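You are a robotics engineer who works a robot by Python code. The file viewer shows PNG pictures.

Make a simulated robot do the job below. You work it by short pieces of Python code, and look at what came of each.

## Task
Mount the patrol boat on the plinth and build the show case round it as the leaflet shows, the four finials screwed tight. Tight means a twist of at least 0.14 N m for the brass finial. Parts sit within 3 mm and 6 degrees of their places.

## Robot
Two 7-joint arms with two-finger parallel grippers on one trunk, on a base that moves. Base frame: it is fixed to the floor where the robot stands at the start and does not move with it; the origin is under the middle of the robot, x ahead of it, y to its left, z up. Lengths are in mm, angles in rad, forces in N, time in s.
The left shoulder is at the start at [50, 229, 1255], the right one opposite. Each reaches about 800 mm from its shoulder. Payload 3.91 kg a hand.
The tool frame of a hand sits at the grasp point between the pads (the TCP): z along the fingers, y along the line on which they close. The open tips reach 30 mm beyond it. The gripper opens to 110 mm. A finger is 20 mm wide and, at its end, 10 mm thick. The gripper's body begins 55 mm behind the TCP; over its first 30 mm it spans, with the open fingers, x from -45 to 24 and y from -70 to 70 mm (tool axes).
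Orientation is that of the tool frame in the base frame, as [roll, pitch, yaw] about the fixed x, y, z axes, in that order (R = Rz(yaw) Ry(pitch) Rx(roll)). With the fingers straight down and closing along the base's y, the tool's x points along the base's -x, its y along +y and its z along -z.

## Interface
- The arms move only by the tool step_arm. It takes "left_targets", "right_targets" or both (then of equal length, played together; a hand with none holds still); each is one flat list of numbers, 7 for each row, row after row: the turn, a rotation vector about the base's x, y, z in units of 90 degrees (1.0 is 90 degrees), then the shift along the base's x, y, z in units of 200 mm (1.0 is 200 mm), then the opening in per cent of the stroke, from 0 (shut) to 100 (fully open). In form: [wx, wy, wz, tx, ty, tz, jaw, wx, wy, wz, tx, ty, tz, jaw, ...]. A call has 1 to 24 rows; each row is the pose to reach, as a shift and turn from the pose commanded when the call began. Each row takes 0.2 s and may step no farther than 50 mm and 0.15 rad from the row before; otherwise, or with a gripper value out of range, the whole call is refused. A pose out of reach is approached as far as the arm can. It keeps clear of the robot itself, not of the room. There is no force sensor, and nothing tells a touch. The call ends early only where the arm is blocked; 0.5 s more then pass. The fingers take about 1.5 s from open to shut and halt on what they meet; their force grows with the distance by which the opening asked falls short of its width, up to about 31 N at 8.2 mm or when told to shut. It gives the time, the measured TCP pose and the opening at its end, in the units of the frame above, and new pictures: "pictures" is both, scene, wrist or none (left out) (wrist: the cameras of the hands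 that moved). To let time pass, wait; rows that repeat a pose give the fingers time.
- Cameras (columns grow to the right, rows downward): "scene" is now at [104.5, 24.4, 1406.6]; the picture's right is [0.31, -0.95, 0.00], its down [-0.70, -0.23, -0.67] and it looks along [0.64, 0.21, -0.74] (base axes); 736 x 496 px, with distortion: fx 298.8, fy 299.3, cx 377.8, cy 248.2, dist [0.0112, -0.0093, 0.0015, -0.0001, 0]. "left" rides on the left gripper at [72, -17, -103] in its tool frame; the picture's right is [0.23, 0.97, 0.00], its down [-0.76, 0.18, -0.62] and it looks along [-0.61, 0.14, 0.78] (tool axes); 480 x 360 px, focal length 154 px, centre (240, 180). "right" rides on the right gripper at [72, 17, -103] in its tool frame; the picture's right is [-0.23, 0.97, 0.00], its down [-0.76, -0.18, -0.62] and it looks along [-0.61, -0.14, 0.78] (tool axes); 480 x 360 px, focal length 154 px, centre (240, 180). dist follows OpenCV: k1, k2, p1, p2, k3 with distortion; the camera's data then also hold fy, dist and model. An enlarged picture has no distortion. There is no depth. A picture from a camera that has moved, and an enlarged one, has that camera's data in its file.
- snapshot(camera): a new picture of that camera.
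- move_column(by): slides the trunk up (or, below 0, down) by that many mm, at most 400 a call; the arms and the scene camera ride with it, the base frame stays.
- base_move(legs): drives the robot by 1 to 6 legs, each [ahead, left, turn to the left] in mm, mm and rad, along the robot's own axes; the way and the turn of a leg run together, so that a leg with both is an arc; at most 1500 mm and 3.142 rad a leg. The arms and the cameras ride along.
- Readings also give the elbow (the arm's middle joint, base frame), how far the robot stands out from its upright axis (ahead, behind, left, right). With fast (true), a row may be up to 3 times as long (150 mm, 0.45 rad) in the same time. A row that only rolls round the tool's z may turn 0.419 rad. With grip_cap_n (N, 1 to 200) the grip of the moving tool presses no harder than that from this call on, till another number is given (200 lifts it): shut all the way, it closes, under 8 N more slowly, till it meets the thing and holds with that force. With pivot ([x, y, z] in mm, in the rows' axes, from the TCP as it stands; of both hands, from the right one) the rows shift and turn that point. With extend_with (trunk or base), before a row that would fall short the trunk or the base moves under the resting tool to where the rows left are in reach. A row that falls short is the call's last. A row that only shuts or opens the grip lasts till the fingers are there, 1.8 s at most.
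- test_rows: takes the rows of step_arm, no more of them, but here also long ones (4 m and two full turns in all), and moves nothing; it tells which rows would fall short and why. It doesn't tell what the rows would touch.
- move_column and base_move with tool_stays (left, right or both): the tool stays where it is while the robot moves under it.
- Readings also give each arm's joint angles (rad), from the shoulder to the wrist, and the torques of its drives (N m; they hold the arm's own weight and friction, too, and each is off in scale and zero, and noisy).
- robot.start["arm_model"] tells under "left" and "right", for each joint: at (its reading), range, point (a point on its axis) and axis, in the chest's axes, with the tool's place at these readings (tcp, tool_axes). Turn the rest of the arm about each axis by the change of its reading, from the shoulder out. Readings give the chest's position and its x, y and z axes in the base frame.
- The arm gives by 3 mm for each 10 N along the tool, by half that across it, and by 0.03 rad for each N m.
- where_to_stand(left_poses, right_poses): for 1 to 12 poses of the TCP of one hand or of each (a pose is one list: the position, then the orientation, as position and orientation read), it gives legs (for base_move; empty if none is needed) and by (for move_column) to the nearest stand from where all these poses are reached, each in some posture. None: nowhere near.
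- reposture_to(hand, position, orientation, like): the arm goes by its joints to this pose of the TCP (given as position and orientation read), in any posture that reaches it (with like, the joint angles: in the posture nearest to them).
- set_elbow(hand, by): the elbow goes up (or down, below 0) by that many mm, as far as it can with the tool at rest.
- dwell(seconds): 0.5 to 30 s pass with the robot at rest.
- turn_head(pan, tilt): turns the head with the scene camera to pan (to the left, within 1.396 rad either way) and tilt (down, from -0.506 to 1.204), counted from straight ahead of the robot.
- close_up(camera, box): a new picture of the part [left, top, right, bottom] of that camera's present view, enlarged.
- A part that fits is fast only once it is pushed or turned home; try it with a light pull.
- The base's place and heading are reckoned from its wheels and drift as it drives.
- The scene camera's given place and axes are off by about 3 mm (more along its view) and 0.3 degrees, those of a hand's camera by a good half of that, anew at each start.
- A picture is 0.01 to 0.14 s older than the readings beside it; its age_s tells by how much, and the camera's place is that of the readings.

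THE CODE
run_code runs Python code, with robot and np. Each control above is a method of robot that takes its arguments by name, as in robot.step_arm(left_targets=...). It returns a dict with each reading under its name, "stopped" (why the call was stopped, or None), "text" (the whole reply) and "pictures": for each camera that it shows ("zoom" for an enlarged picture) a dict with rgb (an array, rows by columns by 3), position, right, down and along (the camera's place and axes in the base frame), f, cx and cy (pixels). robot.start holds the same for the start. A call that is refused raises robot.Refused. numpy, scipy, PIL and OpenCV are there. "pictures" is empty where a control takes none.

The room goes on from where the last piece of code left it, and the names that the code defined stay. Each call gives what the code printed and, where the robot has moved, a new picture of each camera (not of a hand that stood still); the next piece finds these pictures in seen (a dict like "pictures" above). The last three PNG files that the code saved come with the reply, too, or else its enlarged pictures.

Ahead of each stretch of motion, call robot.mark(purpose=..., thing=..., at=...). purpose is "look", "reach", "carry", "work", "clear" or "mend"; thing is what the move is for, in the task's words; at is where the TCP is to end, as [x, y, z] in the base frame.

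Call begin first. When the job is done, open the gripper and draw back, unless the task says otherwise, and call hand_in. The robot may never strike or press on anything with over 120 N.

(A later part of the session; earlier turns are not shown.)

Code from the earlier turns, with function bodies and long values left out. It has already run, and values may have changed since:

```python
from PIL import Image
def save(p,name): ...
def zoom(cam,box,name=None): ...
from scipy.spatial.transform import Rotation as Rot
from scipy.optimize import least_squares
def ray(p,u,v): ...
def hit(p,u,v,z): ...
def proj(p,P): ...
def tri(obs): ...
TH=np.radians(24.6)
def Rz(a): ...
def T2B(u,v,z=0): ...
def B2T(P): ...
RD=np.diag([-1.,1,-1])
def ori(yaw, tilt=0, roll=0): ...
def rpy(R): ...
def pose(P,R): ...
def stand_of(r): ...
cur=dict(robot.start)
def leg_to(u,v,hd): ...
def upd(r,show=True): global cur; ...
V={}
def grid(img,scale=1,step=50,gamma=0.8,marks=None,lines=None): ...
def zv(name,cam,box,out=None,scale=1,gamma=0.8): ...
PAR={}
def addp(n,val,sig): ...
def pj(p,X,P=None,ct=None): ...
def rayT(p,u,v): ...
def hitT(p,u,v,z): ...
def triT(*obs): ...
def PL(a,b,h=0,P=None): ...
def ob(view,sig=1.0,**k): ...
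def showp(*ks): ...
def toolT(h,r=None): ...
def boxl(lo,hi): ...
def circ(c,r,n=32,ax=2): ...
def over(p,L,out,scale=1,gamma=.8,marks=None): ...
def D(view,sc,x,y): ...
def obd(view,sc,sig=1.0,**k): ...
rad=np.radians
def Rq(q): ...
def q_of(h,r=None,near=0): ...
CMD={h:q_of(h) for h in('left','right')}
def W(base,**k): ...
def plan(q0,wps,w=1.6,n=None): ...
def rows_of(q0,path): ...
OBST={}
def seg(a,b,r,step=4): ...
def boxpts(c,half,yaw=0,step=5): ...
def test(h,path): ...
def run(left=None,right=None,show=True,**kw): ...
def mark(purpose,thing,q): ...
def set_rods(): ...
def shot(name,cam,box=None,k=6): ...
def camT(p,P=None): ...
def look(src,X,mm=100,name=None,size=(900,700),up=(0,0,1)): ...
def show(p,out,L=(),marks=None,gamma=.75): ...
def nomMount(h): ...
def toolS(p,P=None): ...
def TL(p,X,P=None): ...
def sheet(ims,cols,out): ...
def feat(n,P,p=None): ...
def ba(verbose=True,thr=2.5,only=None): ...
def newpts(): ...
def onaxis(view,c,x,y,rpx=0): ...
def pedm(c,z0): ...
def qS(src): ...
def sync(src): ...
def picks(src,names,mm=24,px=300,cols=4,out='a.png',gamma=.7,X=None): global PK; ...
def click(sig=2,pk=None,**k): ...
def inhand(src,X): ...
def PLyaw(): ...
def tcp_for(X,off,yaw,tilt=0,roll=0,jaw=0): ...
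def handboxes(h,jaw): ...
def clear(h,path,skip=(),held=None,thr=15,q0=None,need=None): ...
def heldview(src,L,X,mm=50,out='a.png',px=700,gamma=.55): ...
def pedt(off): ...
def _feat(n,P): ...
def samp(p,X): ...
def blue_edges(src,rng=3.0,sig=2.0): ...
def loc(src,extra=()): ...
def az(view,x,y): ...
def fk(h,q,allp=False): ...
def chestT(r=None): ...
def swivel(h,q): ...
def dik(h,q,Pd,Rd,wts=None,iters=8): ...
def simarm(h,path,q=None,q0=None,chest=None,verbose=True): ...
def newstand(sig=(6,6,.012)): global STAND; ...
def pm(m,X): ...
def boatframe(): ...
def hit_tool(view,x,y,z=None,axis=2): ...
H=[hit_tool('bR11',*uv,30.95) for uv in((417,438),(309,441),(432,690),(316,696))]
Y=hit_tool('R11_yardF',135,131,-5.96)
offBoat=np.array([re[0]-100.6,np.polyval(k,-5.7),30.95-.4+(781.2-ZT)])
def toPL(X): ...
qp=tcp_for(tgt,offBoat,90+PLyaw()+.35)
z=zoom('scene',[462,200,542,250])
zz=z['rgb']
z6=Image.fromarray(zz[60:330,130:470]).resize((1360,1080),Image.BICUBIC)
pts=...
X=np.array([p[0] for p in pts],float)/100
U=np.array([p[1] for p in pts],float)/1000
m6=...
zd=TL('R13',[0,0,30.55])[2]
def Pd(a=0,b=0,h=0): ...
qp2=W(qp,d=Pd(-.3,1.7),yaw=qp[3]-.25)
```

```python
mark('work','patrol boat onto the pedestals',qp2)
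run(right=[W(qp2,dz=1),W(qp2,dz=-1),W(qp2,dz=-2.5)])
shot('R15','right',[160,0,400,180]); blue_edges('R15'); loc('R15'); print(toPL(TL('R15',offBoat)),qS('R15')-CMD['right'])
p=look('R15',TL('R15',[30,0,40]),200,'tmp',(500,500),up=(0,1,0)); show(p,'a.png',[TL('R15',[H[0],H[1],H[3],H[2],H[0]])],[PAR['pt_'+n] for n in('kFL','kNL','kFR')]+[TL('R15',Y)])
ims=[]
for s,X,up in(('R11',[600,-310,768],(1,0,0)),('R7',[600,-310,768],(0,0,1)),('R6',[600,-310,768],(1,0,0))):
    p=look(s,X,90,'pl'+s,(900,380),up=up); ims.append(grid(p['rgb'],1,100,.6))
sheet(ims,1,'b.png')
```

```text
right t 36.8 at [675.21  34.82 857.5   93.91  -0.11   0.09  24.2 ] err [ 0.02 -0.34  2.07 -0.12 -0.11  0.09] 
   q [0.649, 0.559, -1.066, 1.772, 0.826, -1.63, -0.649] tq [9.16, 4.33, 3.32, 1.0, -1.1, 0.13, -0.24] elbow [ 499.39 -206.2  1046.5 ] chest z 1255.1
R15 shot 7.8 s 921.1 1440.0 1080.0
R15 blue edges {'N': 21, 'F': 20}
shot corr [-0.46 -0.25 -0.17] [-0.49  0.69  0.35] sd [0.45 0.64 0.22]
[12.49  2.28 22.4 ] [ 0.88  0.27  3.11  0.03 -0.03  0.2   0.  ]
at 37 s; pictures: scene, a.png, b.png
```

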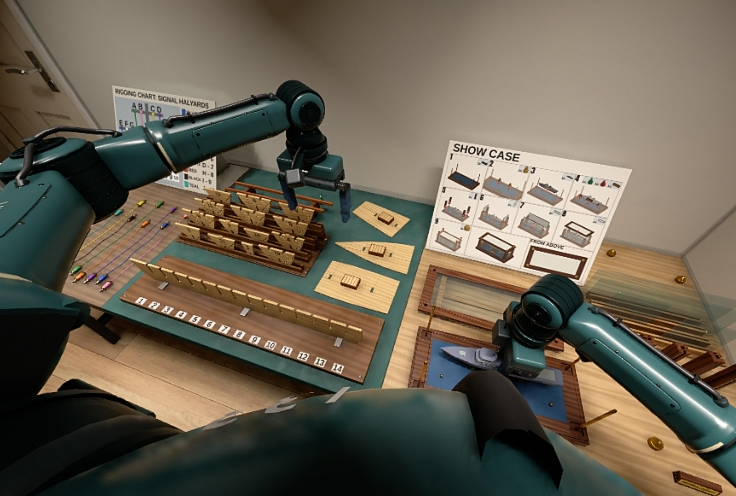

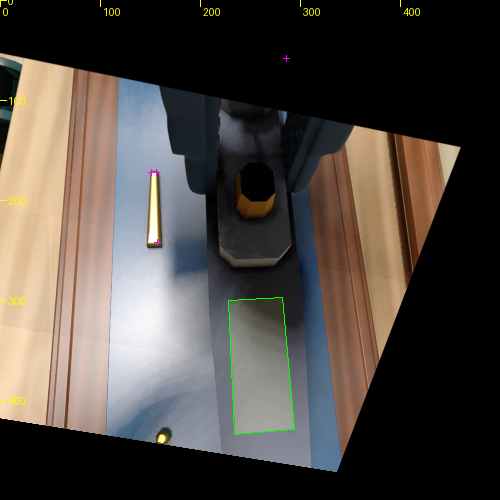

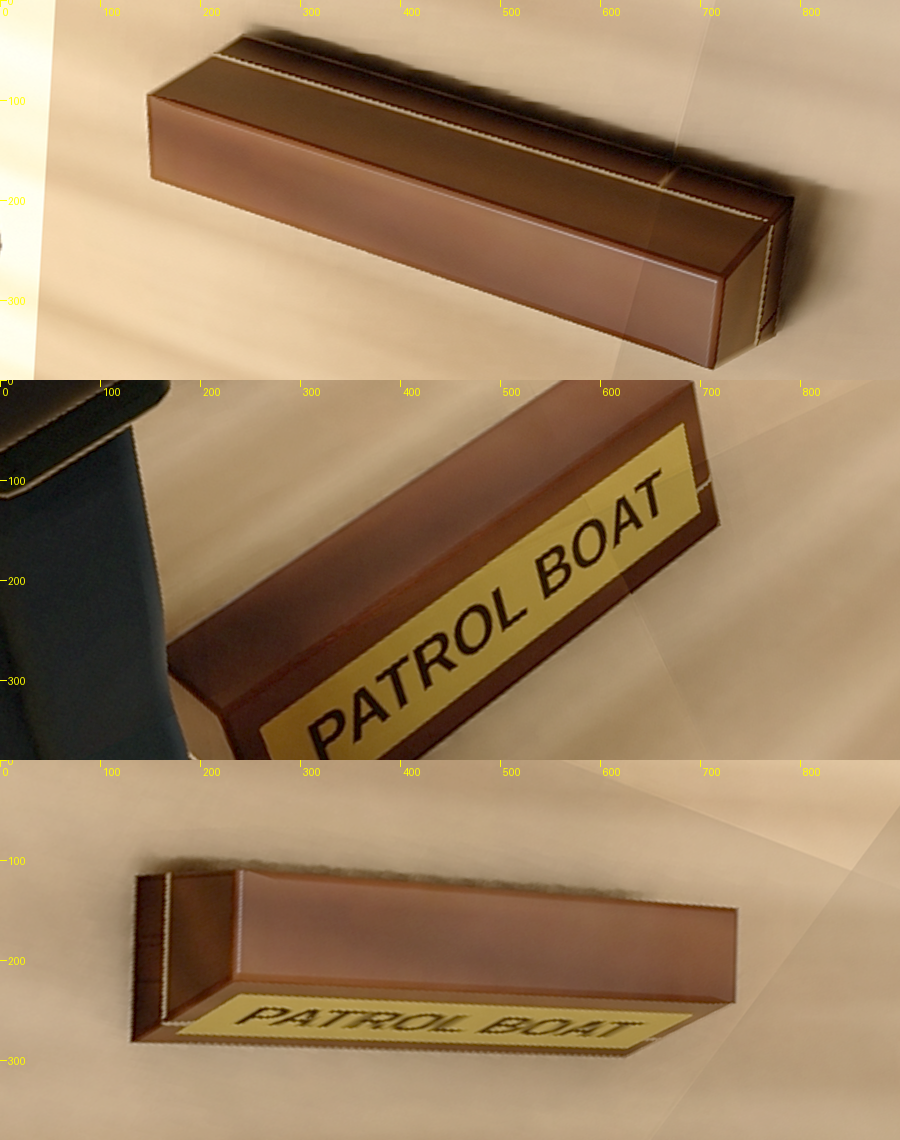

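```python
ZT=PAR['pl'][3]-24.3
tops=np.array([PAR['pt_pl'+c] for c in('FL','NL','NR','FR')]); pc=tops.mean(0); d=(tops[0]+tops[1]-tops[2]-tops[3]); py=np.degrees(np.arctan2(d[1],d[0]))-90; print(pc,py,ZT)
for n,(v_,x,y) in dict(FL=('plR6',135,116),NL=('plR6',131,281),NR=('plR6',627,296),FL2=('plR11',243,35),FR=('plR11',793,197),NR2=('plR11',776,335),NR3=('plR7',720,144)).items(): print(n,(hitT(v_,x,y,ZT)-pc)@Rz(rad(py)))
print((tops-pc)@Rz(rad(py)))
for n,h,uv in(('botNL',0,(487,608)),('botNR',0,(650,689)),('botFR',0,(677,670)),('topFL',17.3,(530,556)),('topNL',17.3,(507,570)),('topFR',17.3,(682,632)),('topNR',17.3,(663,646))):
    print(n,least_squares(lambda y:(pm(m6,np.array([[y[0],y[1],h]])/100)[0]*1000-uv),[0,0]).x)
for n,(v_,x,y) in dict(FL=('ribR12',203,153),NL=('ribR12',203,216),FRb=('ribR12',879,150),NLb=('ribR8',160,249),FR8=('ribR8',861,126),FLb=('ribR4',136,147),NLb4=('ribR4',135,215)).items(): print('key',n,toPL(hitT(v_,x,y,PAR['pl'][3]+(0 if 'b' in n else 3.2))))
```

```text
[ 600.78 -310.29  776.17] -1.8806359504710457 758.9190234102193
FL [  5.01  31.85 -17.25]
NL [-10.75  31.75 -17.25]
NR [-10.83 -32.37 -17.25]
FL2 [  4.31  31.84 -17.25]
FR [  4.27 -32.09 -17.25]
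NR2 [-11.57 -32.25 -17.25]
NR3 [-10.53 -31.91 -17.25]
[[  4.94  31.73   0.  ]
 [ -4.94  31.78   0.02]
 [ -4.84 -31.79  -0.05]
 [  4.84 -31.71   0.03]]
botNL [-37.6   32.51]
botNR [-36.94 -33.02]
botFR [-21.  -33.1]
topFL [-23.17  29.48]
topNL [-35.63  30.37]
topFR [-22.79 -31.6 ]
topNR [-34.27 -31.74]
key FL [-28.17  20.04   3.2 ]
key NL [-31.87  20.08   3.2 ]
key FRb [-26.61 -19.97   0.  ]
key NLb [-31.2   21.13   0.  ]
key FR8 [-26.56 -20.03   3.2 ]
key FLb [-28.02  19.88   0.  ]
key NLb4 [-31.79  19.82   0.  ]
at 37 s; pictures: none, as the robot has not moved
```

```python
OBST.pop('pedML');OBST.pop('pedMR')
OBST['hull']=boxpts(PL(12,2,33),[17,115,11.5],PAR['pl'][2]); OBST['house']=boxpts(PL(12,4,56),[12,46,14],PAR['pl'][2])
OBST['mast']=np.vstack([seg(PL(12,16.3,60),PL(12,16.3,90.5),1.3),seg(PL(1,17,82),PL(23,17,82),1)])
OBST['plate']=boxpts([pc[0]-3,pc[1],ZT+8.6],[8,32,8.6],rad(py))
q0=CMD['right'].copy(); q1=W(q0,dz=3,jaw=38)
tip=pc+Rz(rad(py))@[-.5,0,0]; tip[2]=ZT+5
qg=tcp_for(tip,[0,0,30],py,15,jaw=80); print(qg)
path=plan(q1,[(W(q1,z=890),25),W(q1,z=900,v=-20),W(q1,z=905,u=672,v=-150,yaw=45,tilt=5),W(qg,z=860,tilt=15,v=-300),(W(qg,dz=22),35),(qg,15)])
clear('right',path,skip=['house','hull'],need=5,q0=q1); simarm('right',path)
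mark('reach','name plate',qg)
run(right=np.vstack([W(q0,dz=2.5),q1,path]))
shot('R16','right',[80,60,400,240])
picks('R16',['plNL','plNR','plFL','plFR'],px=260,mm=20)
```

```text
[ 592.52 -310.02  792.9    -1.88   15.      0.     80.  ]
clearance right 20 rows {('mast', 'f1'): (12.4, 1.0), ('mast', 'f2'): (12.1, 1.0), ('mast', 'f1b'): (11.6, 0.25), ('mast', 'f2b'): (11.3, 1.0), ('plate', 'f1'): (8.1, 20.0), ('plate', 'f2'): (7.5, 18.25), ('plate', 'f1b'): (11.0, 20.0), ('plate', 'f2b'): (10.9, 20.0)}
sim right end q [-0.17  1.39 -0.63  1.7   1.03 -0.58  0.49] swivel 117 elbow end [ 334.64 -360.07 1186.51] min v -367.0 min z 1047.0 miss 0.0
right t 41.8 at [ 593.4  -311.06  792.2    -1.77   15.13    0.26   79.8 ] err [ 0.88 -1.04 -0.7   0.11  0.13  0.26] 
   q [-0.136, 1.384, -0.661, 1.691, 1.042, -0.583, 0.473] tq [4.96, 14.08, 4.14, 1.26, -0.47, 0.12, -0.18] elbow [ 332.39 -357.41 1184.2 ] chest z 1254.9
R16 shot 8.4 s 921.1 1440.0 1080.0
at 42 s; pictures: scene, right, a.png
```

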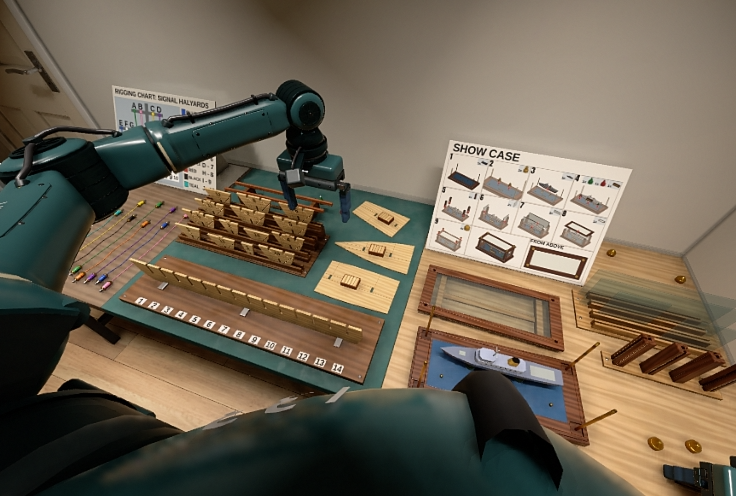

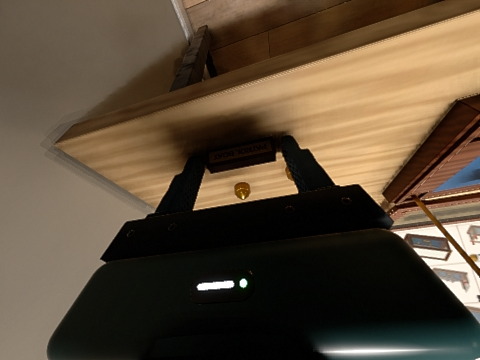

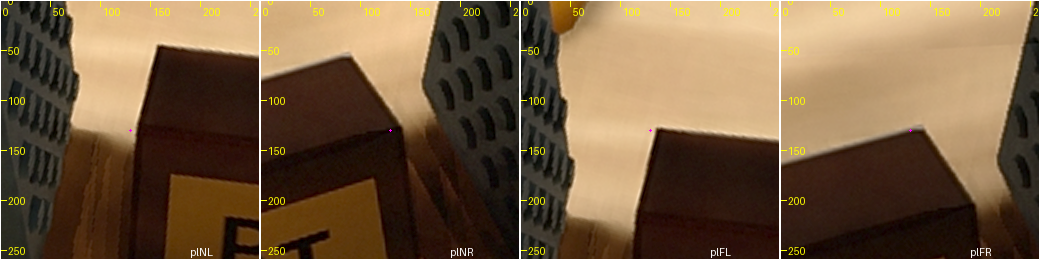

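```python
click(3,plNL=(139,128),plNR=(399,127),plFL=(657,129),plFR=(922,127)); loc('R16'); print(qS('R16')-CMD['right'])
o,R=toolS('R16'); Rp=Rz(rad(py)); pb=pc+Rp@[-3.05,0,-17.25]   # middle of the plate's foot
inP=((pb-o)@R,R.T@Rp); print(inP[0])
run(right=[W(CMD['right'],jaw=0)])
shot('R17','right',[160,120,320,180])
PM=dict(FL=(7.95,31.75,17.25),NL=(-1.85,31.75,17.25),NR=(-1.85,-31.75,17.25),FR=(7.95,-31.75,17.25),bNL=(-7.8,32,0),bNR=(-7.8,-32,0))
def platelines(t,Rm):
    g=lambda *n:np.array([PM[k] for k in n])@Rm.T+t
    return [g('FL','NL','NR','FR','FL'),g('NL','bNL','bNR','NR')]
o,R=toolS('R17'); p=look('R17',TL('R17',inP[0]+[0,0,-9]),85,'hv',(1100,520)); g=np.clip(p['rgb']*2.5,0,255); grid(g,1,100,.7,lines=[pj(p,l@R.T+o) for l in platelines(*inP)]).save('a.png')
```

```text
shot corr [-0.02  0.6  -0.32] [0.02 0.09 1.03] sd [0.36 0.3  0.36]
[ 1.24 -0.95 -1.09  0.28  0.07  0.23  0.  ]
[ 4.74  0.76 32.79]
right t 42.9 at [ 593.58 -311.14  792.2    -1.77   15.13    0.26   63.3 ] err [ 1.06 -1.12 -0.7   0.11  0.13  0.26] 
   q [-0.136, 1.384, -0.661, 1.691, 1.04, -0.583, 0.475] tq [4.46, 14.19, 4.14, 1.39, -0.31, 0.19, -0.2] elbow [ 332.39 -357.41 1184.2 ] chest z 1254.9
R17 shot 2.0 s 921.1 1440.0 1080.0
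at 43 s; pictures: scene, right, a.png
```

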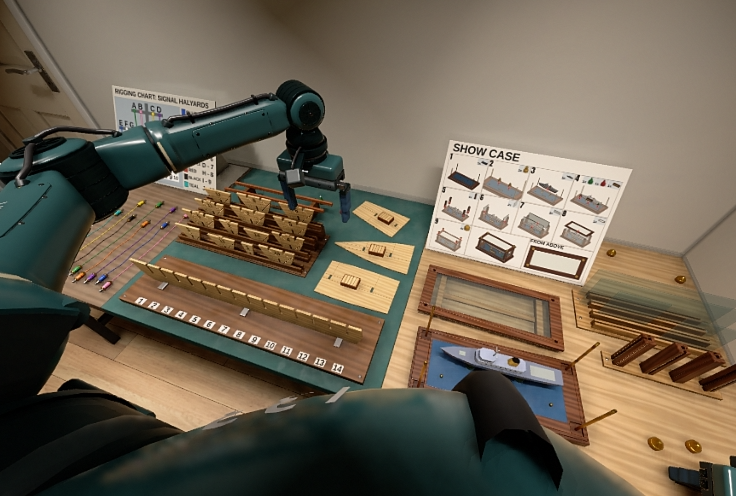

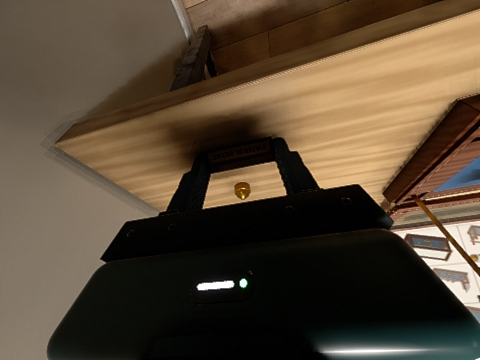

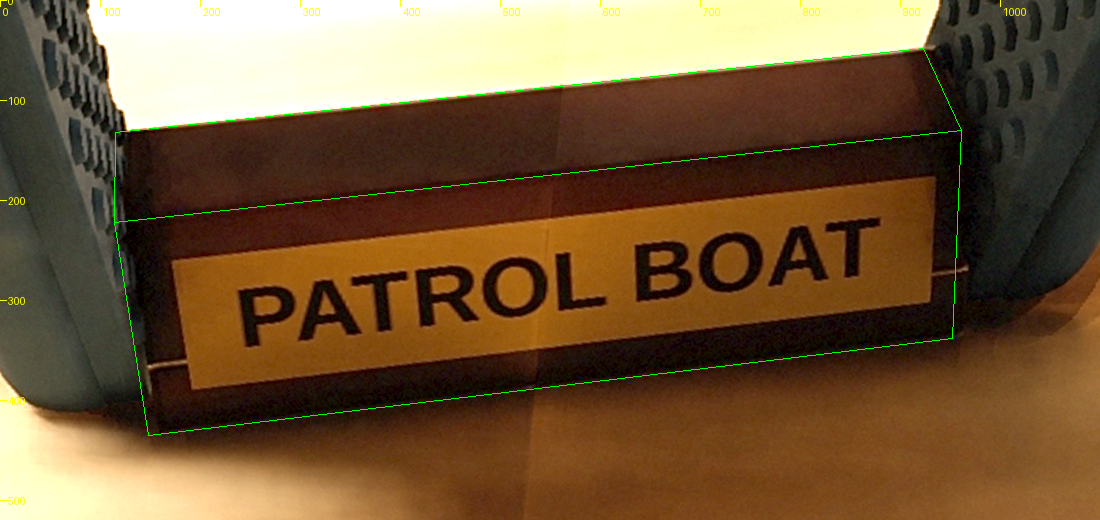

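```python
inP[0][1]=0.0
def q_from(P,R,jaw=0,near=0):
    y,p,x=Rot.from_matrix(R@RD.T).as_euler('ZYX',degrees=True); return np.array([*P,(y-near+180)%360-180+near,-p,x,jaw])
def q_place(tw,Rw,inh,near=0): R=Rw@inh[1].T; return q_from(np.array(tw)-R@inh[0],R,0,near)
CMD['right'][:6]+=(qS('R16')-V['R16']['cmd']['right'])[:6]*.5
OBST.pop('plate')
qp=q_place(PL(-29.9,0,0),Rz(PAR['pl'][2]),inP); print(qp)
q0=CMD['right'].copy()
path=plan(q0,[(W(q0,dz=25),25),W(qp,z=950,u=600,v=-190),W(qp,z=952,u=612,v=-60),W(qp,z=890,v=25),W(qp,dz=30),(W(qp,dz=9),18)])
clear('right',path,skip=['plinth'],held=([-10,-32,10],[15,32,36]),need=5)
mark('carry','name plate',qp)
run(right=path)
shot('R18','right'); blue_edges('R18'); loc('R18'); print(qS('R18')-CMD['right'])
o,R=toolS('R18'); p=look('R18',TL('R18',inP[0]+[0,0,-5]),95,'hv',(1100,600)); g=np.clip(p['rgb']*1.5,0,255); grid(g,1,100,.7,lines=[pj(p,l@R.T+o) for l in platelines(*inP)]+[pj(p,np.array([PL(-32,20,0),PL(-33.4,-20,0)]))]).save('b.png')
picks('R18',['pinNL','pinNR'],px=240,mm=20)
```

```text
[629.45  35.39 816.11   4.21  15.07   0.23   0.  ]
clearance right 15 rows {('rodNR', 'held'): (6.7, 8.75), ('rodNR', 'f2'): (14.5, 8.25), ('hull', 'held'): (9.9, 13.75), ('hull', 'f1'): (11.4, 13.75), ('hull', 'f2'): (11.4, 14.0)}
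right t 46.2 at [629.33  35.22 823.9    4.13  15.13   0.26  63.3 ] err [-0.12 -0.18 -1.21 -0.08  0.06  0.03] 
   q [0.283, 0.599, -0.96, 1.993, 0.36, -1.482, 0.948] tq [7.01, 3.45, 3.4, 5.91, -0.59, 0.16, -0.22] elbow [ 410.77 -218.64 1002.  ] chest z 1255.2
R18 shot 22.3 s 921.1 1440.0 1080.0
R18 blue edges {'N': 34, 'L': 20, 'R': 17}
shot corr [-0.81  0.03  0.2 ] [0.59 0.35 0.31] sd [0.24 0.39 0.21]
[-1.25 -0.27 -1.36  0.12  0.01 -0.01  0.  ]
at 46 s; pictures: scene, right, b.png, a.png
```

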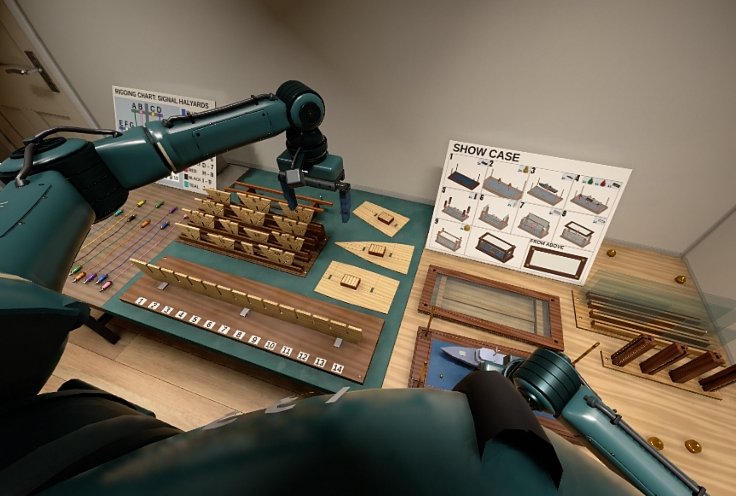

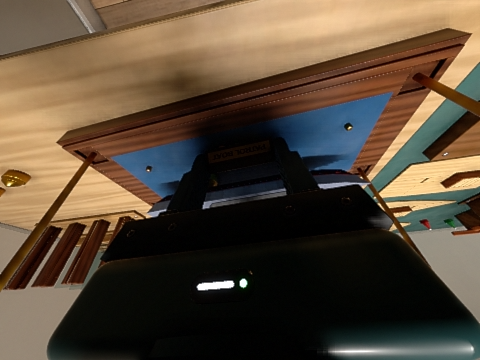

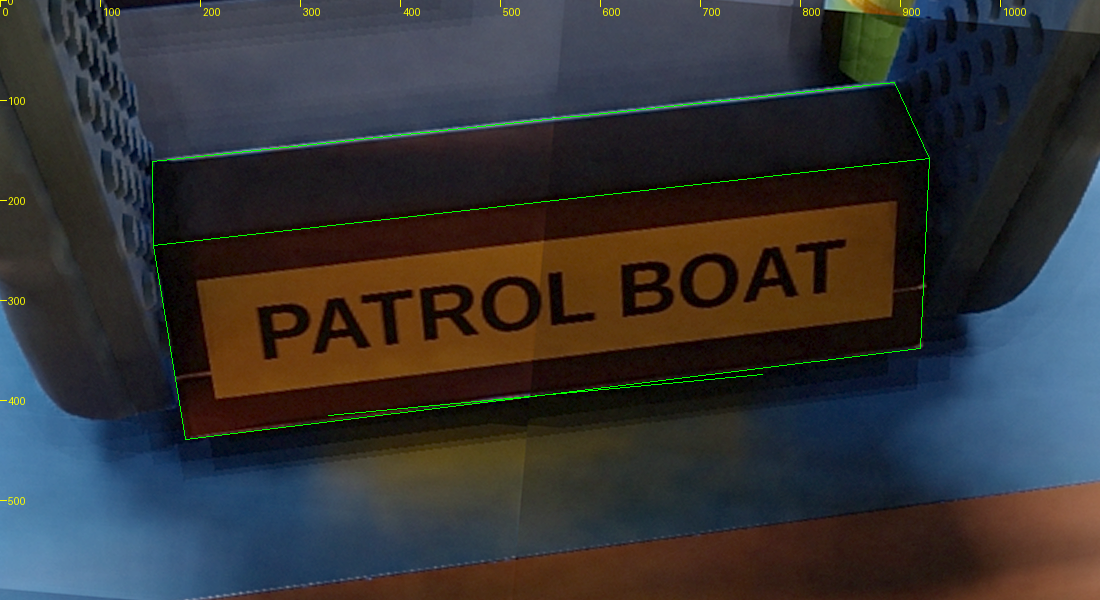

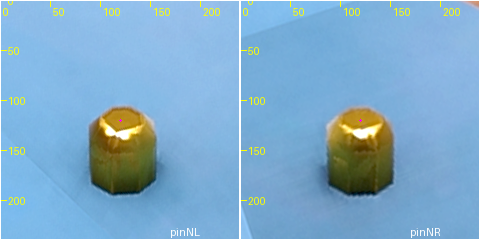

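```python
click(2,pinNL=(121,119),pinNR=(360,119)); loc('R18'); sync('R18')
mark('work','name plate onto its key',qp)
run(right=[W(qp,dz=6.5),W(qp,dz=4.5),W(qp,dz=2),W(qp,dz=0),W(qp,dz=-2)])
shot('R19','right',[80,60,480,180]); blue_edges('R19'); loc('R19'); print(toPL(TL('R19',inP[0])),qS('R19')-CMD['right'])
o,R=toolS('R19'); p=look('R19',TL('R19',inP[0]+[0,0,-5]),95,'hv',(800,440)); g=np.clip(p['rgb']*1.5,0,255); grid(g,1,100,.7,lines=[pj(p,l@R.T+o) for l in platelines(*inP)]).save('b.png')
```

```text
shot corr [-0.84  0.09  0.19] [0.4  0.31 0.24] sd [0.22 0.33 0.2 ]
sync right seen [628.2   35.17 823.74   4.33  15.07   0.21   0.  ] minus cmd [-1.25 -0.22 -1.37  0.12  0.01 -0.02]
right t 47.4 at [630.08  35.42 815.3    4.13  15.24   0.26  63.3 ] err [ 0.64  0.03  1.19 -0.08  0.17  0.03] 
   q [0.278, 0.592, -0.963, 1.967, 0.349, -1.459, 0.942] tq [6.8, 2.81, 3.04, 5.03, -0.49, 0.19, -0.2] elbow [ 410.3  -217.98 1003.5 ] chest z 1255.2
R19 shot 8.4 s 921.1 1440.0 1080.0
R19 blue edges {'N': 32, 'R': 6}
shot corr [-0.05 -0.1   0.01] [ 0.43  0.31 -0.99] sd [0.52 0.44 0.48]
[-29.1   -1.09  -1.46] [ 0.78 -0.99  0.53  0.09  0.16 -0.1   0.  ]
at 47 s; pictures: scene, right, b.png
```

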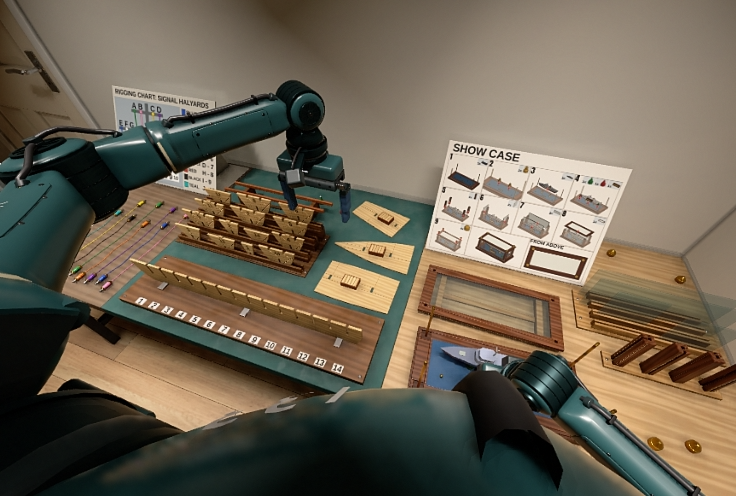

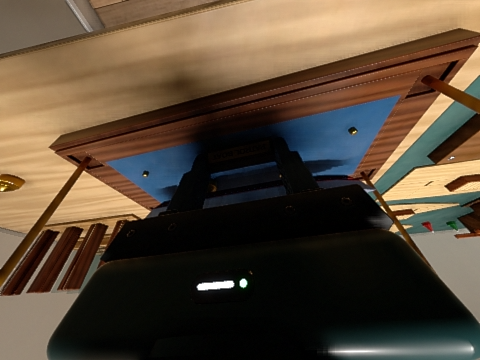

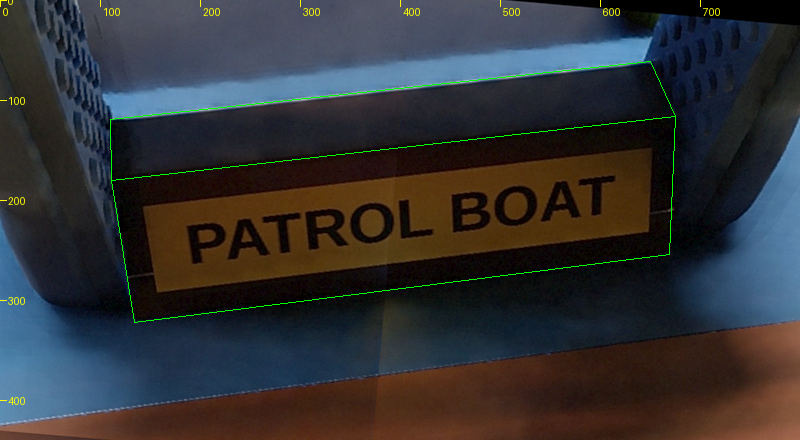

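```python
run(right=[W(qp,dz=-4)])
show(look('S3',[1040,600,790],330,'byS3',(1100,800)),'a.png')
show(look('L2',[1040,600,790],300,'byL2',(1100,700)),'b.png')
show(look('S1',[1040,600,790],330,'byS1',(900,650)),'c.png')
```

```text
right t 47.7 at [629.87  35.19 815.3    4.13  15.24   0.26  63.3 ] err [ 0.42 -0.2   3.19 -0.08  0.17  0.03] 
   q [0.278, 0.592, -0.963, 1.967, 0.347, -1.457, 0.942] tq [4.84, 3.42, 2.57, 3.35, -0.21, 0.43, -0.23] elbow [ 410.3  -217.98 1003.5 ] chest z 1255.4
at 48 s; pictures: scene, a.png, b.png, c.png
```

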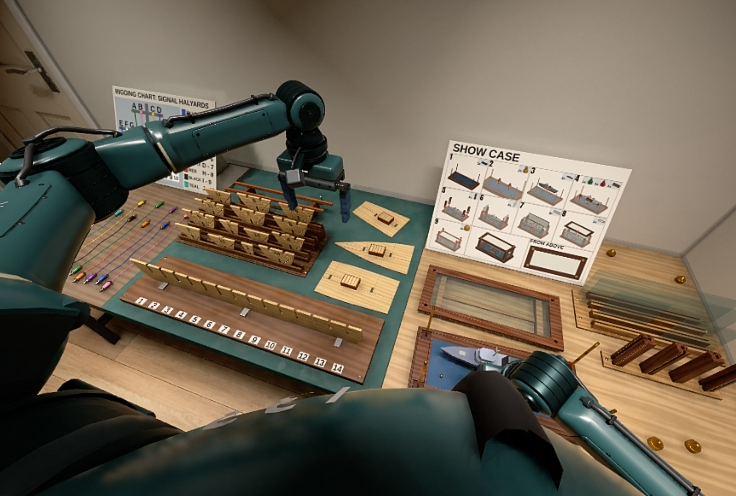

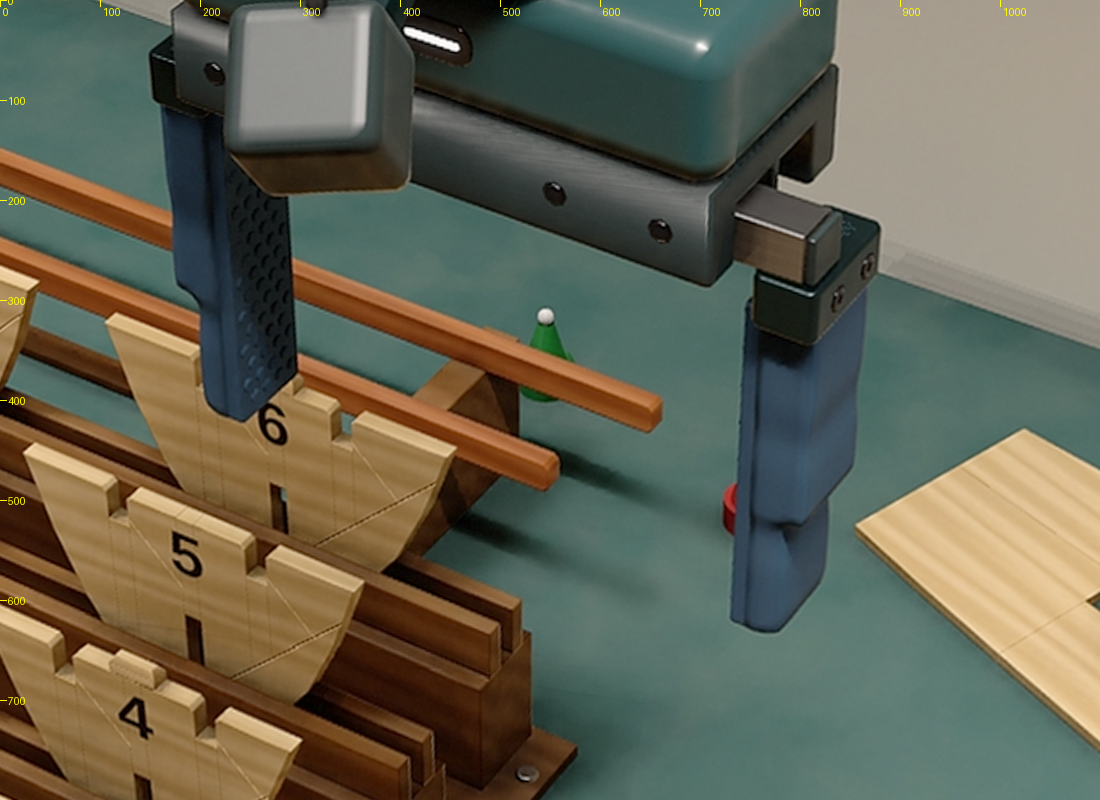

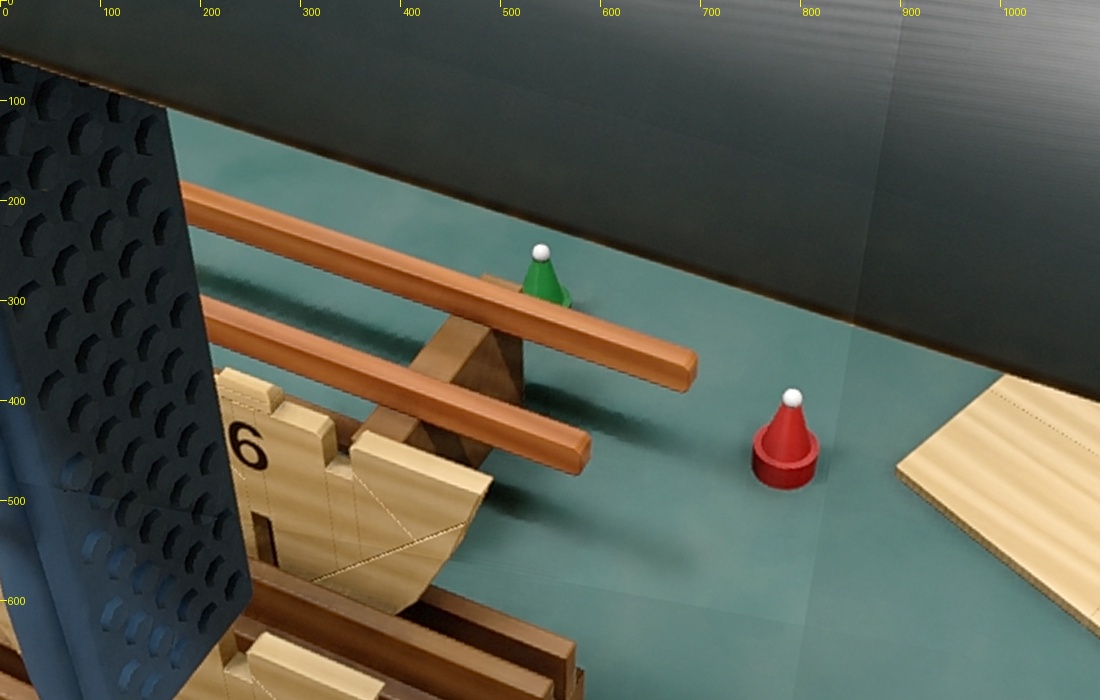

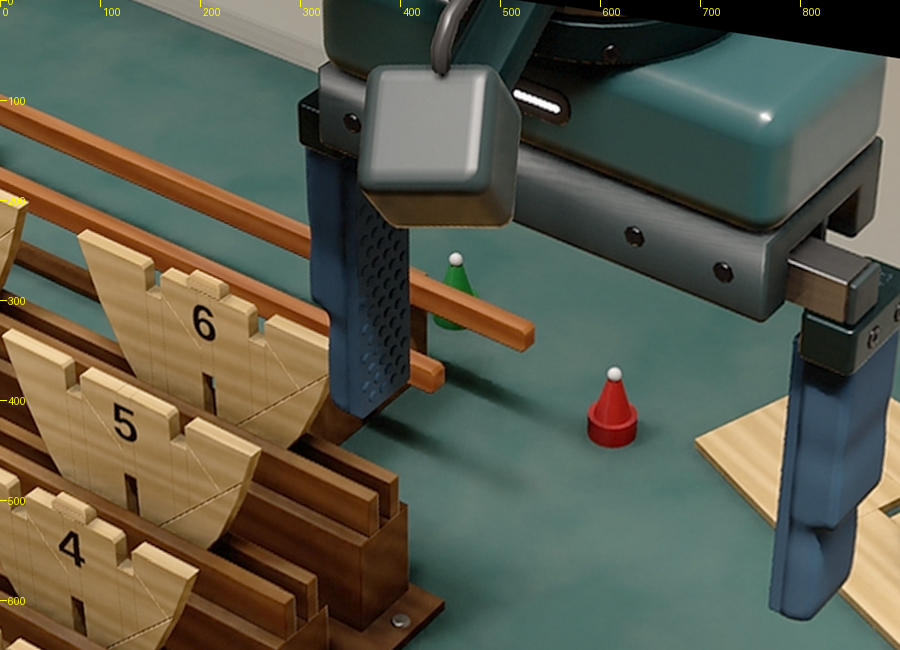

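```python
show(look('R18',[1040,600,790],330,'byR18',(900,500)),'a.png')
ob('byS3',1.5,green=(546,317),bat1=(657,412),bat2=(553,470),rib6=(457,450),blk=(487,327),deck=(855,527),rackc=(577,748),rib5=(364,581))
ob('byL2',1.5,green=(541,253),red=(792,398),bat1=(692,370),bat2=(585,452),rib6=(494,480),blk=(485,273),deck=(895,467))
ob('byS1',1.5,green=(455,259),red=(614,373),bat1=(530,336),bat2=(440,376),deck=(695,440),rackc=(444,603),rib5=(261,450))
ob('za',1.5,green=(219,120),red=(318,130),bat1=(270,127),bat2=(238,156),deck=(370,143),rackc=(297,238))
newpts(); ba(); showp(*['pt_'+n for n in'green red bat1 bat2 rib6 rib5 blk deck rackc'.split()],'m_left','st2')
```

```text
res zs cornNL [-0.43  7.99]
res s1a blueNL [-2.74  0.33]
pt_green [1075.8256  622.6613  789.3406] +- [4.256 2.856 3.691]
pt_red [1053.9751  536.4805  787.9103] +- [2.704 1.565 2.424]
pt_bat1 [1029.409   556.4086  810.8686] +- [2.767 1.728 2.512]
pt_bat2 [991.2753 568.0364 811.3228] +- [2.573 1.775 2.558]
pt_rib6 [928.4474 558.2104 867.2311] +- [2.948 1.982 3.275]
pt_rib5 [886.5818 559.9001 852.7241] +- [5.062 4.018 5.54 ]
pt_blk [1045.2193  624.4274  804.5653] +- [7.418 4.711 6.947]
pt_deck [1066.5195  508.3194  762.1931] +- [2.478 1.393 2.257]
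pt_rackc [940.761  529.2894 764.3601] +- [3.436 2.36  3.784]
m_left [ 1.8591 -1.6429  3.8834 -0.0016  0.0002 -0.001 ] +- [0.349 0.372 0.533 0.002 0.002 0.001]
st2 [ 0.1454 -0.2656  0.0011] +- [0.366 0.384 0.001]
at 48 s; pictures: a.png
```

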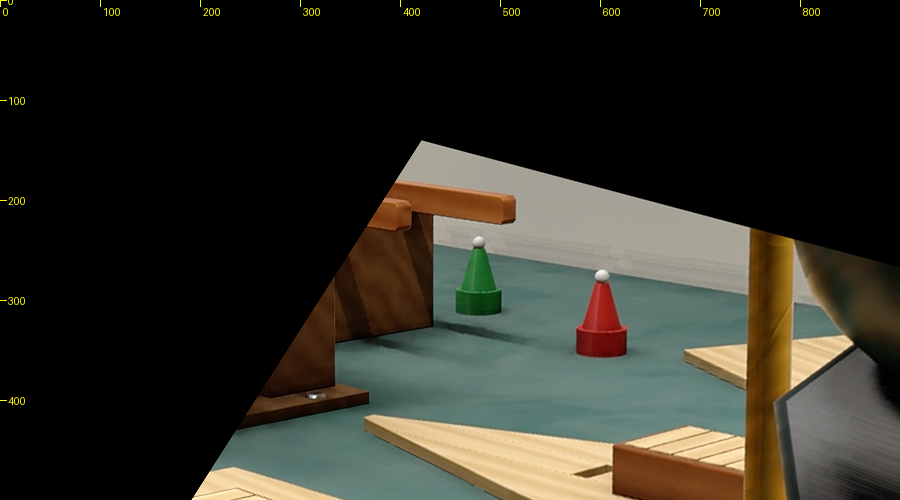

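```python
ob('byR18',1.2,green=(478,242),red=(602,276),bat1=(510,209),bat2=(405,216),deck=(684,351),rackc=(369,393))
ba(); showp(*['pt_'+n for n in'green red bat1 bat2 rib6 rib5 blk deck rackc'.split()])
G=PAR['pt_green'];Rd=PAR['pt_red']
print('red foot',onaxis('byR18',Rd,602,353,25.5),onaxis('byR18',Rd,602,329,25.5),'green foot',onaxis('byR18',G,478,311,23),onaxis('byR18',G,478,291,23))
print('block foot',hitT('byR18',434,326,ZT),'deck far',hitT('byS3',1024,429,ZT+3),hitT('byS3',1098,745,ZT+3))
print('back wall',hitT('byS3',880,275,ZT),hitT('byS3',1098,350,ZT))
b1=PAR['pt_bat1'];b2=PAR['pt_bat2']
print('batten dir',hitT('byS3',2,165,b1[2]),hitT('byS3',2,250,b2[2]))
lf=look('S3',[1000,250,900],500,'lfS3',(800,700)); show(lf,'a.png')
```

```text
res zs cornNL [-0.52  7.93]
res s1a blueNL [-2.75  0.33]
pt_green [1078.6629  624.5111  786.7285] +- [1.735 1.456 1.275]
pt_red [1055.5625  537.184   786.4302] +- [1.478 1.147 1.13 ]
pt_bat1 [1029.8105  556.7393  810.4532] +- [1.409 1.14  1.092]
pt_bat2 [992.0618 568.6872 810.3662] +- [1.306 1.129 1.073]
pt_rib6 [928.8289 558.5914 866.7719] +- [2.649 1.732 2.949]
pt_rib5 [887.4518 560.5992 851.7311] +- [4.951 3.931 5.398]
pt_blk [1046.8565  625.5853  803.0175] +- [6.466 4.043 6.058]
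pt_deck [1066.4643  508.3386  762.343 ] +- [1.454 1.086 1.147]
pt_rackc [942.323  530.1783 762.7186] +- [1.213 1.087 1.071]
red foot (np.float64(758.96), np.float64(9.01), 0.39) (np.float64(767.55), np.float64(8.99), 0.3) green foot (np.float64(759.44), np.float64(8.97), 0.04) (np.float64(767.34), np.float64(8.95), 0.06)
block foot [1046.72  614.87  758.92] deck far [1135.32  485.08  761.92] [1019.62  408.19  761.92]
back wall [1187.36  561.52  758.92] [1187.9   483.39  758.92]
batten dir [1029.36  797.28  810.45] [993.43 768.22 810.37]
at 48 s; pictures: a.png
```

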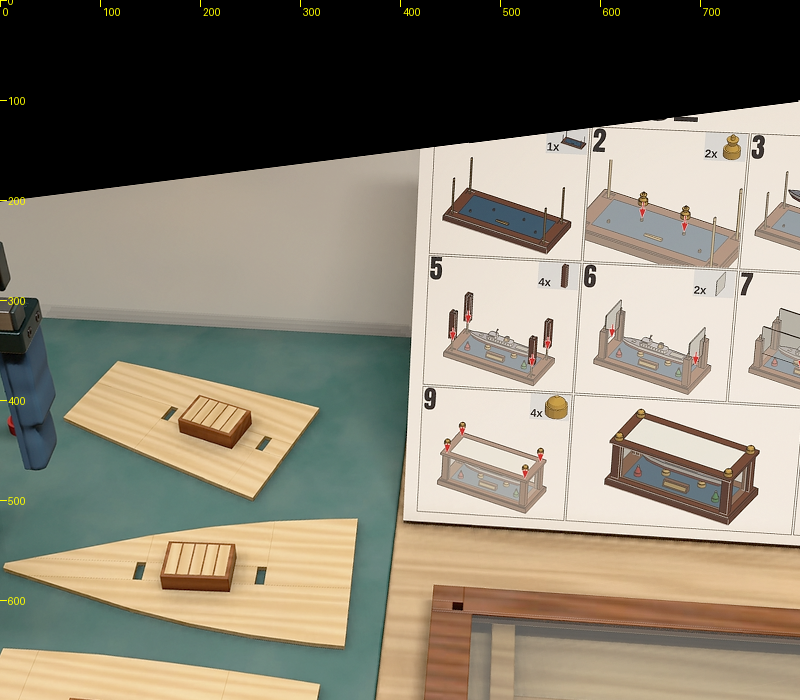

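```python
def handboxes(h,jaw):
    s=1 if h=='right' else -1; j=max(jaw,0)/2; yb=max(54,j+15)
    return dict(f1=([-10,j,-55],[10,j+10,30]),f2=([-10,-j-10,-55],[10,-j,30]),f1b=([-11,j,-55],[11,j+15,8]),f2b=([-11,-j-15,-55],[11,-j,8]),body=([-25,-yb,-85],[25,yb,-55]),motor=([-46,-24,-115],[0,24,-55]),body2=([-27,-55,-112],[27,55,-85]),wrist=([-40,-40,-230],[40,40,-112]),cam=([57,s*17-20,-140],[102,s*17+20,-91]),brk=([28,s*12-14,-142],[60,s*12+14,-108]))
OBST['plateP']=boxpts(PL(-30,0,8.6),[8,32,8.6],PAR['pl'][2])
OBST['batten']=np.vstack([seg([1029.7,556,810.4],[1029.4,950,810.4],5),seg([992,568,810.4],[993,950,810.4],5)])
OBST['block']=boxpts([1010,621,782],[37,6,24],0,4)
OBST['ribs']=boxpts([850,760,815],[88,205,54],0,8)
OBST['deck']=np.vstack([seg([1066.5,508.3,761],[1135,485,761],1.5,3),seg([1066.5,508.3,761],[1020,408,761],1.5,3)])
OBST['backwall']=boxpts([1193,300,1000],[.1,800,260],0,20)
print('leaflet',hitT('lfS3',404,521,ZT),hitT('S2a',172,526,ZT))
OBST['leaflet']=boxpts([1025,45,915],[42,215,155],0,12)
def chest_at(u,v,hd,z): return np.array([u-2,v+1,z]),Rz(rad(hd))
def to_now(q,ch):
    """pose q (bench frame, robot at ch) as it lies now, riding with the robot"""
    oc,Rc=chestT(); o2,R2=ch; r=q.copy(); r[:3]=Rc@R2.T@(q[:3]-o2)+oc; r[3]+=np.degrees(np.arctan2(Rc[1,0],Rc[0,0])-np.arctan2(R2[1,0],R2[0,0])); return r
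ch=chest_at(345,340,-45,1125)
qRed=np.array([Rd[0],Rd[1],ZT+31.3,-54,0,0,32]); qGr=np.array([G[0],G[1],ZT+31.3,-5,0,0,32])
qNL=np.array([*PL(-26,104,31.3),-14,0,0,28]); qNR=np.array([*PL(-26,-104,31.3),20,0,0,28])
qLh=to_now(W(qRed,z=885,d=[-15,-10,0]),ch); print(qLh)
pl_=plan(CMD['left'],[qLh]); clear('left',pl_); q,_=simarm('left',pl_)
prev=W(qRed,z=885,d=[-15,-10,0])
for n,wp in(('red',[qRed]),('NL',[W(qRed,z=950),W(qNL,z=950),qNL]),('green',[W(qNL,z=950),W(qGr,z=950),qGr]),('NR',[W(qGr,z=950),W(qNR,z=950),qNR])):
    p_=plan(prev,wp); print(n); clear('left',p_,q0=prev,skip=['plinth']); q,E=simarm('left',p_,q=q,q0=prev,chest=ch); prev=wp[-1]
```

```text
leaflet [987.29 246.12 758.92] [ 989.56 -174.42  758.92]
[ 633.39  799.18 1015.4    -8.61    0.      0.     32.  ]
clearance left 11 rows {}
sim left end q [ 1.17  1.55 -1.33  1.32  1.6  -1.42 -0.38] swivel 97 elbow end [ 349.33  710.71 1249.31] min v 624.0 min z 1204.0 miss 0.0
red
clearance left 4 rows {}
sim left end q [ 1.03  1.42 -1.43  1.11  1.68 -1.18 -0.49] swivel 107 elbow end [ 796.4   640.3  1092.66] min v 640.0 min z 1093.0 miss 0.0
NL
clearance left 22 rows {('rodFL', 'f2'): (13.2, 15.5), ('hull', 'f1'): (5.8, 22.0), ('rodNL', 'body'): (13.1, 22.0), ('hull', 'f1b'): (4.8, 22.0), ('hull', 'f2b'): (14.6, 21.0), ('rodNL', 'body2'): (11.1, 22.0)}
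sim left end q [ 1.17  0.5  -1.55  2.01  1.18 -1.56  2.05] swivel 78 elbow end [ 815.96  376.31 1014.78] min v 365.0 min z 1015.0 miss 0.0
green
clearance left 24 rows {('rodNL', 'body'): (13.1, 1.5), ('rodNL', 'body2'): (11.1, 0.25), ('hull', 'f1'): (5.8, 1.75), ('hull', 'f1b'): (4.8, 1.0), ('hull', 'f2b'): (14.6, 0.25), ('rodFL', 'f2'): (14.1, 6.5)}
sim left end q [ 0.97  1.4  -1.42  0.78  1.83 -1.19  0.03] swivel 112 elbow end [ 797.6   637.2  1086.37] min v 365.0 min z 1021.0 miss 0.0
NR
clearance left 27 rows {('hull', 'f2'): (7.7, 27.0), ('rodNR', 'body'): (12.4, 27.0), ('hull', 'f2b'): (6.7, 27.0), ('hull', 'f1b'): (14.3, 26.0), ('rodNR', 'body2'): (10.4, 27.0), ('rodNR', 'cam'): (13.3, 27.0)}
sim left end q [ 1.27 -0.1  -1.49  0.97  1.26 -1.49  2.21] swivel 76 elbow end [ 710.87  224.1  1035.  ] min v 222.0 min z 1035.0 miss 0.0
at 48 s; pictures: none, as the robot has not moved
```

```python
q0=CMD['right'].copy(); q1=W(q0,dz=3.5,jaw=76)
qpark=np.array([675,-160,1020,0,0,0,44.])
pr=plan(q1,[(W(q1,dz=30,d=[-4,0,0]),25),W(q1,z=950,u=622,v=10,tilt=8),qpark])
clear('right',pr,skip=['plinth','plateP'],need=8,q0=q1)
pr=np.vstack([W(q0,dz=3),q1,pr]); pl_=plan(CMD['left'],[qLh],n=len(pr))
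mark('clear','name plate',qpark)
run(left=pl_,right=pr)
mark('reach','red buoy',W(qRed,z=1015))
upd(robot.base_move(legs=[leg_to(345,340,rad(-45))])); newstand((8,8,.015)); print(CMD)
```

```text
clearance right 10 rows {('hull', 'f1'): (13.5, 1.25), ('hull', 'f2'): (13.0, 1.25)}
left t 50.9 at [ 632.39  801.3  1015.9    -8.4     0.17   -0.32   32.4 ] err [-0.99  2.12  0.5   0.21  0.17 -0.32] 
   q [1.103, 1.55, -1.253, 1.311, 1.604, -1.424, -0.394] tq [5.6, 6.35, 5.72, 0.09, -0.12, 0.03, -0.14] elbow [ 350.06  708.15 1250.7 ] chest z 1255.7
right t 50.9 at [ 676.71 -160.1  1022.2    -0.03    0.11   -0.03   44.1 ] err [ 1.71 -0.1   2.2  -0.03  0.11 -0.03] 
   q [0.663, 1.087, -0.609, 1.988, 1.264, -1.817, 0.674] tq [10.24, 8.9, 4.76, 2.28, -0.3, -0.03, -0.18] elbow [ 436.9  -326.84 1142.7 ] chest z 1255.7
t 57.0 stopped stopped in leg 1: the robot was blocked (the scanner: something stands in the base's way); the commanded pose is now the measured one
left T [ 916.94  670.01 1017.4 ] rpy [-3.137, -0.001, 2.928] w 32.4 q [1.103, 1.55, -1.253, 1.309, 1.604, -1.424, -0.394] elbT [ 625.45  727.35 1250.4 ]
right T [ 498.   -194.35 1022.1 ] rpy [3.14, 0.002, 3.075] w 44.1 q [0.663, 1.087, -0.609, 1.99, 1.264, -1.817, 0.674] elbT [ 207.88 -228.91 1144.5 ]
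base T [302.   289.45] -28.21 chest z 1255.3
{'left': array([ 916.33,  670.05, 1017.4 ,  -36.77,   -0.06,   -0.26,   32.  ]), 'right': array([ 498.41, -194.8 , 1022.1 ,  -28.35,    0.11,    0.09,   44.  ])}
at 57 s; pictures: scene, right, left
```

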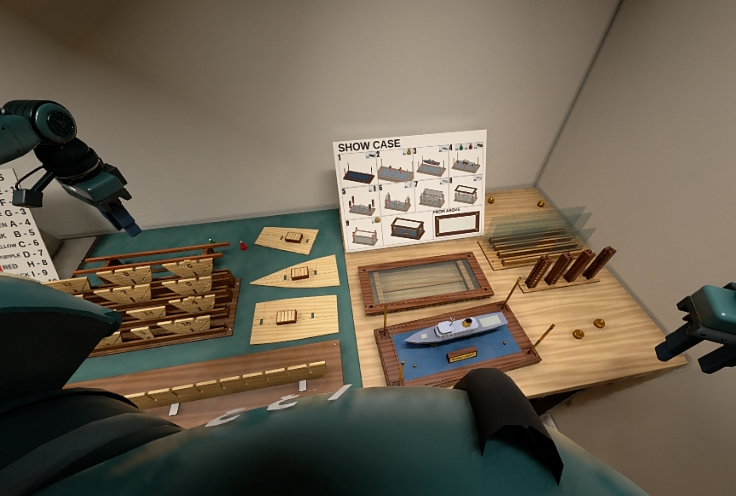

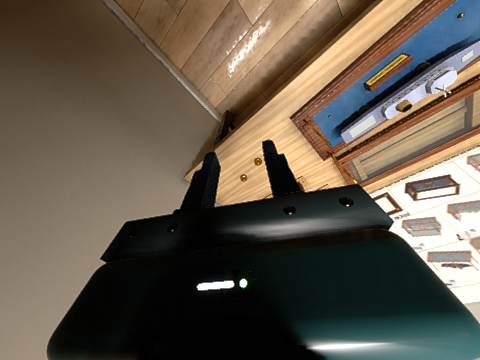

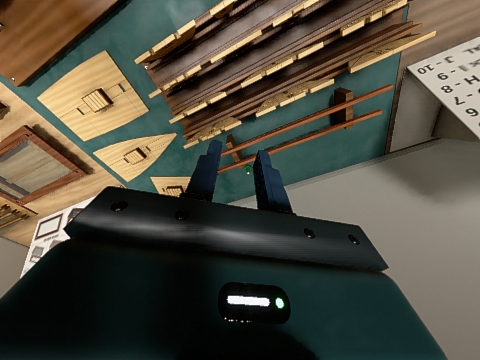

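```python
show(look('R12',[330,170,650],900,'bodyR12',(1000,800)),'a.png',gamma=.45)
show(look('R2',[330,90,650],900,'bodyR2',(1000,800)),'b.png',gamma=.45)
print(cur['stands out'],cur['trunk travel left (down, up)'])
for n,q in(('red',qRed),('green',qGr),('NL',qNL),('NR',qNR)):
    print(n,stand_of(robot.where_to_stand(left_poses=[pose(T2B(*q[:3]),ori(TH+rad(q[3])))])))
print('all',stand_of(robot.where_to_stand(left_poses=[pose(T2B(*q[:3]),ori(TH+rad(q[3]))) for q in(qRed,qGr,qNL,qNR)])))
```

```text
[447.0, 295.0, 688.0, 572.0] [-475.0, 28.0]
red (342, 523, -88, -200.0)
green (378, 589, -88, -400.0)
NL (302, 289, -28, 0.0)
NR (333, 188, -28, -200.0)
all (373, 422, -88, -400.0)
at 57 s; pictures: scene, a.png, b.png
```

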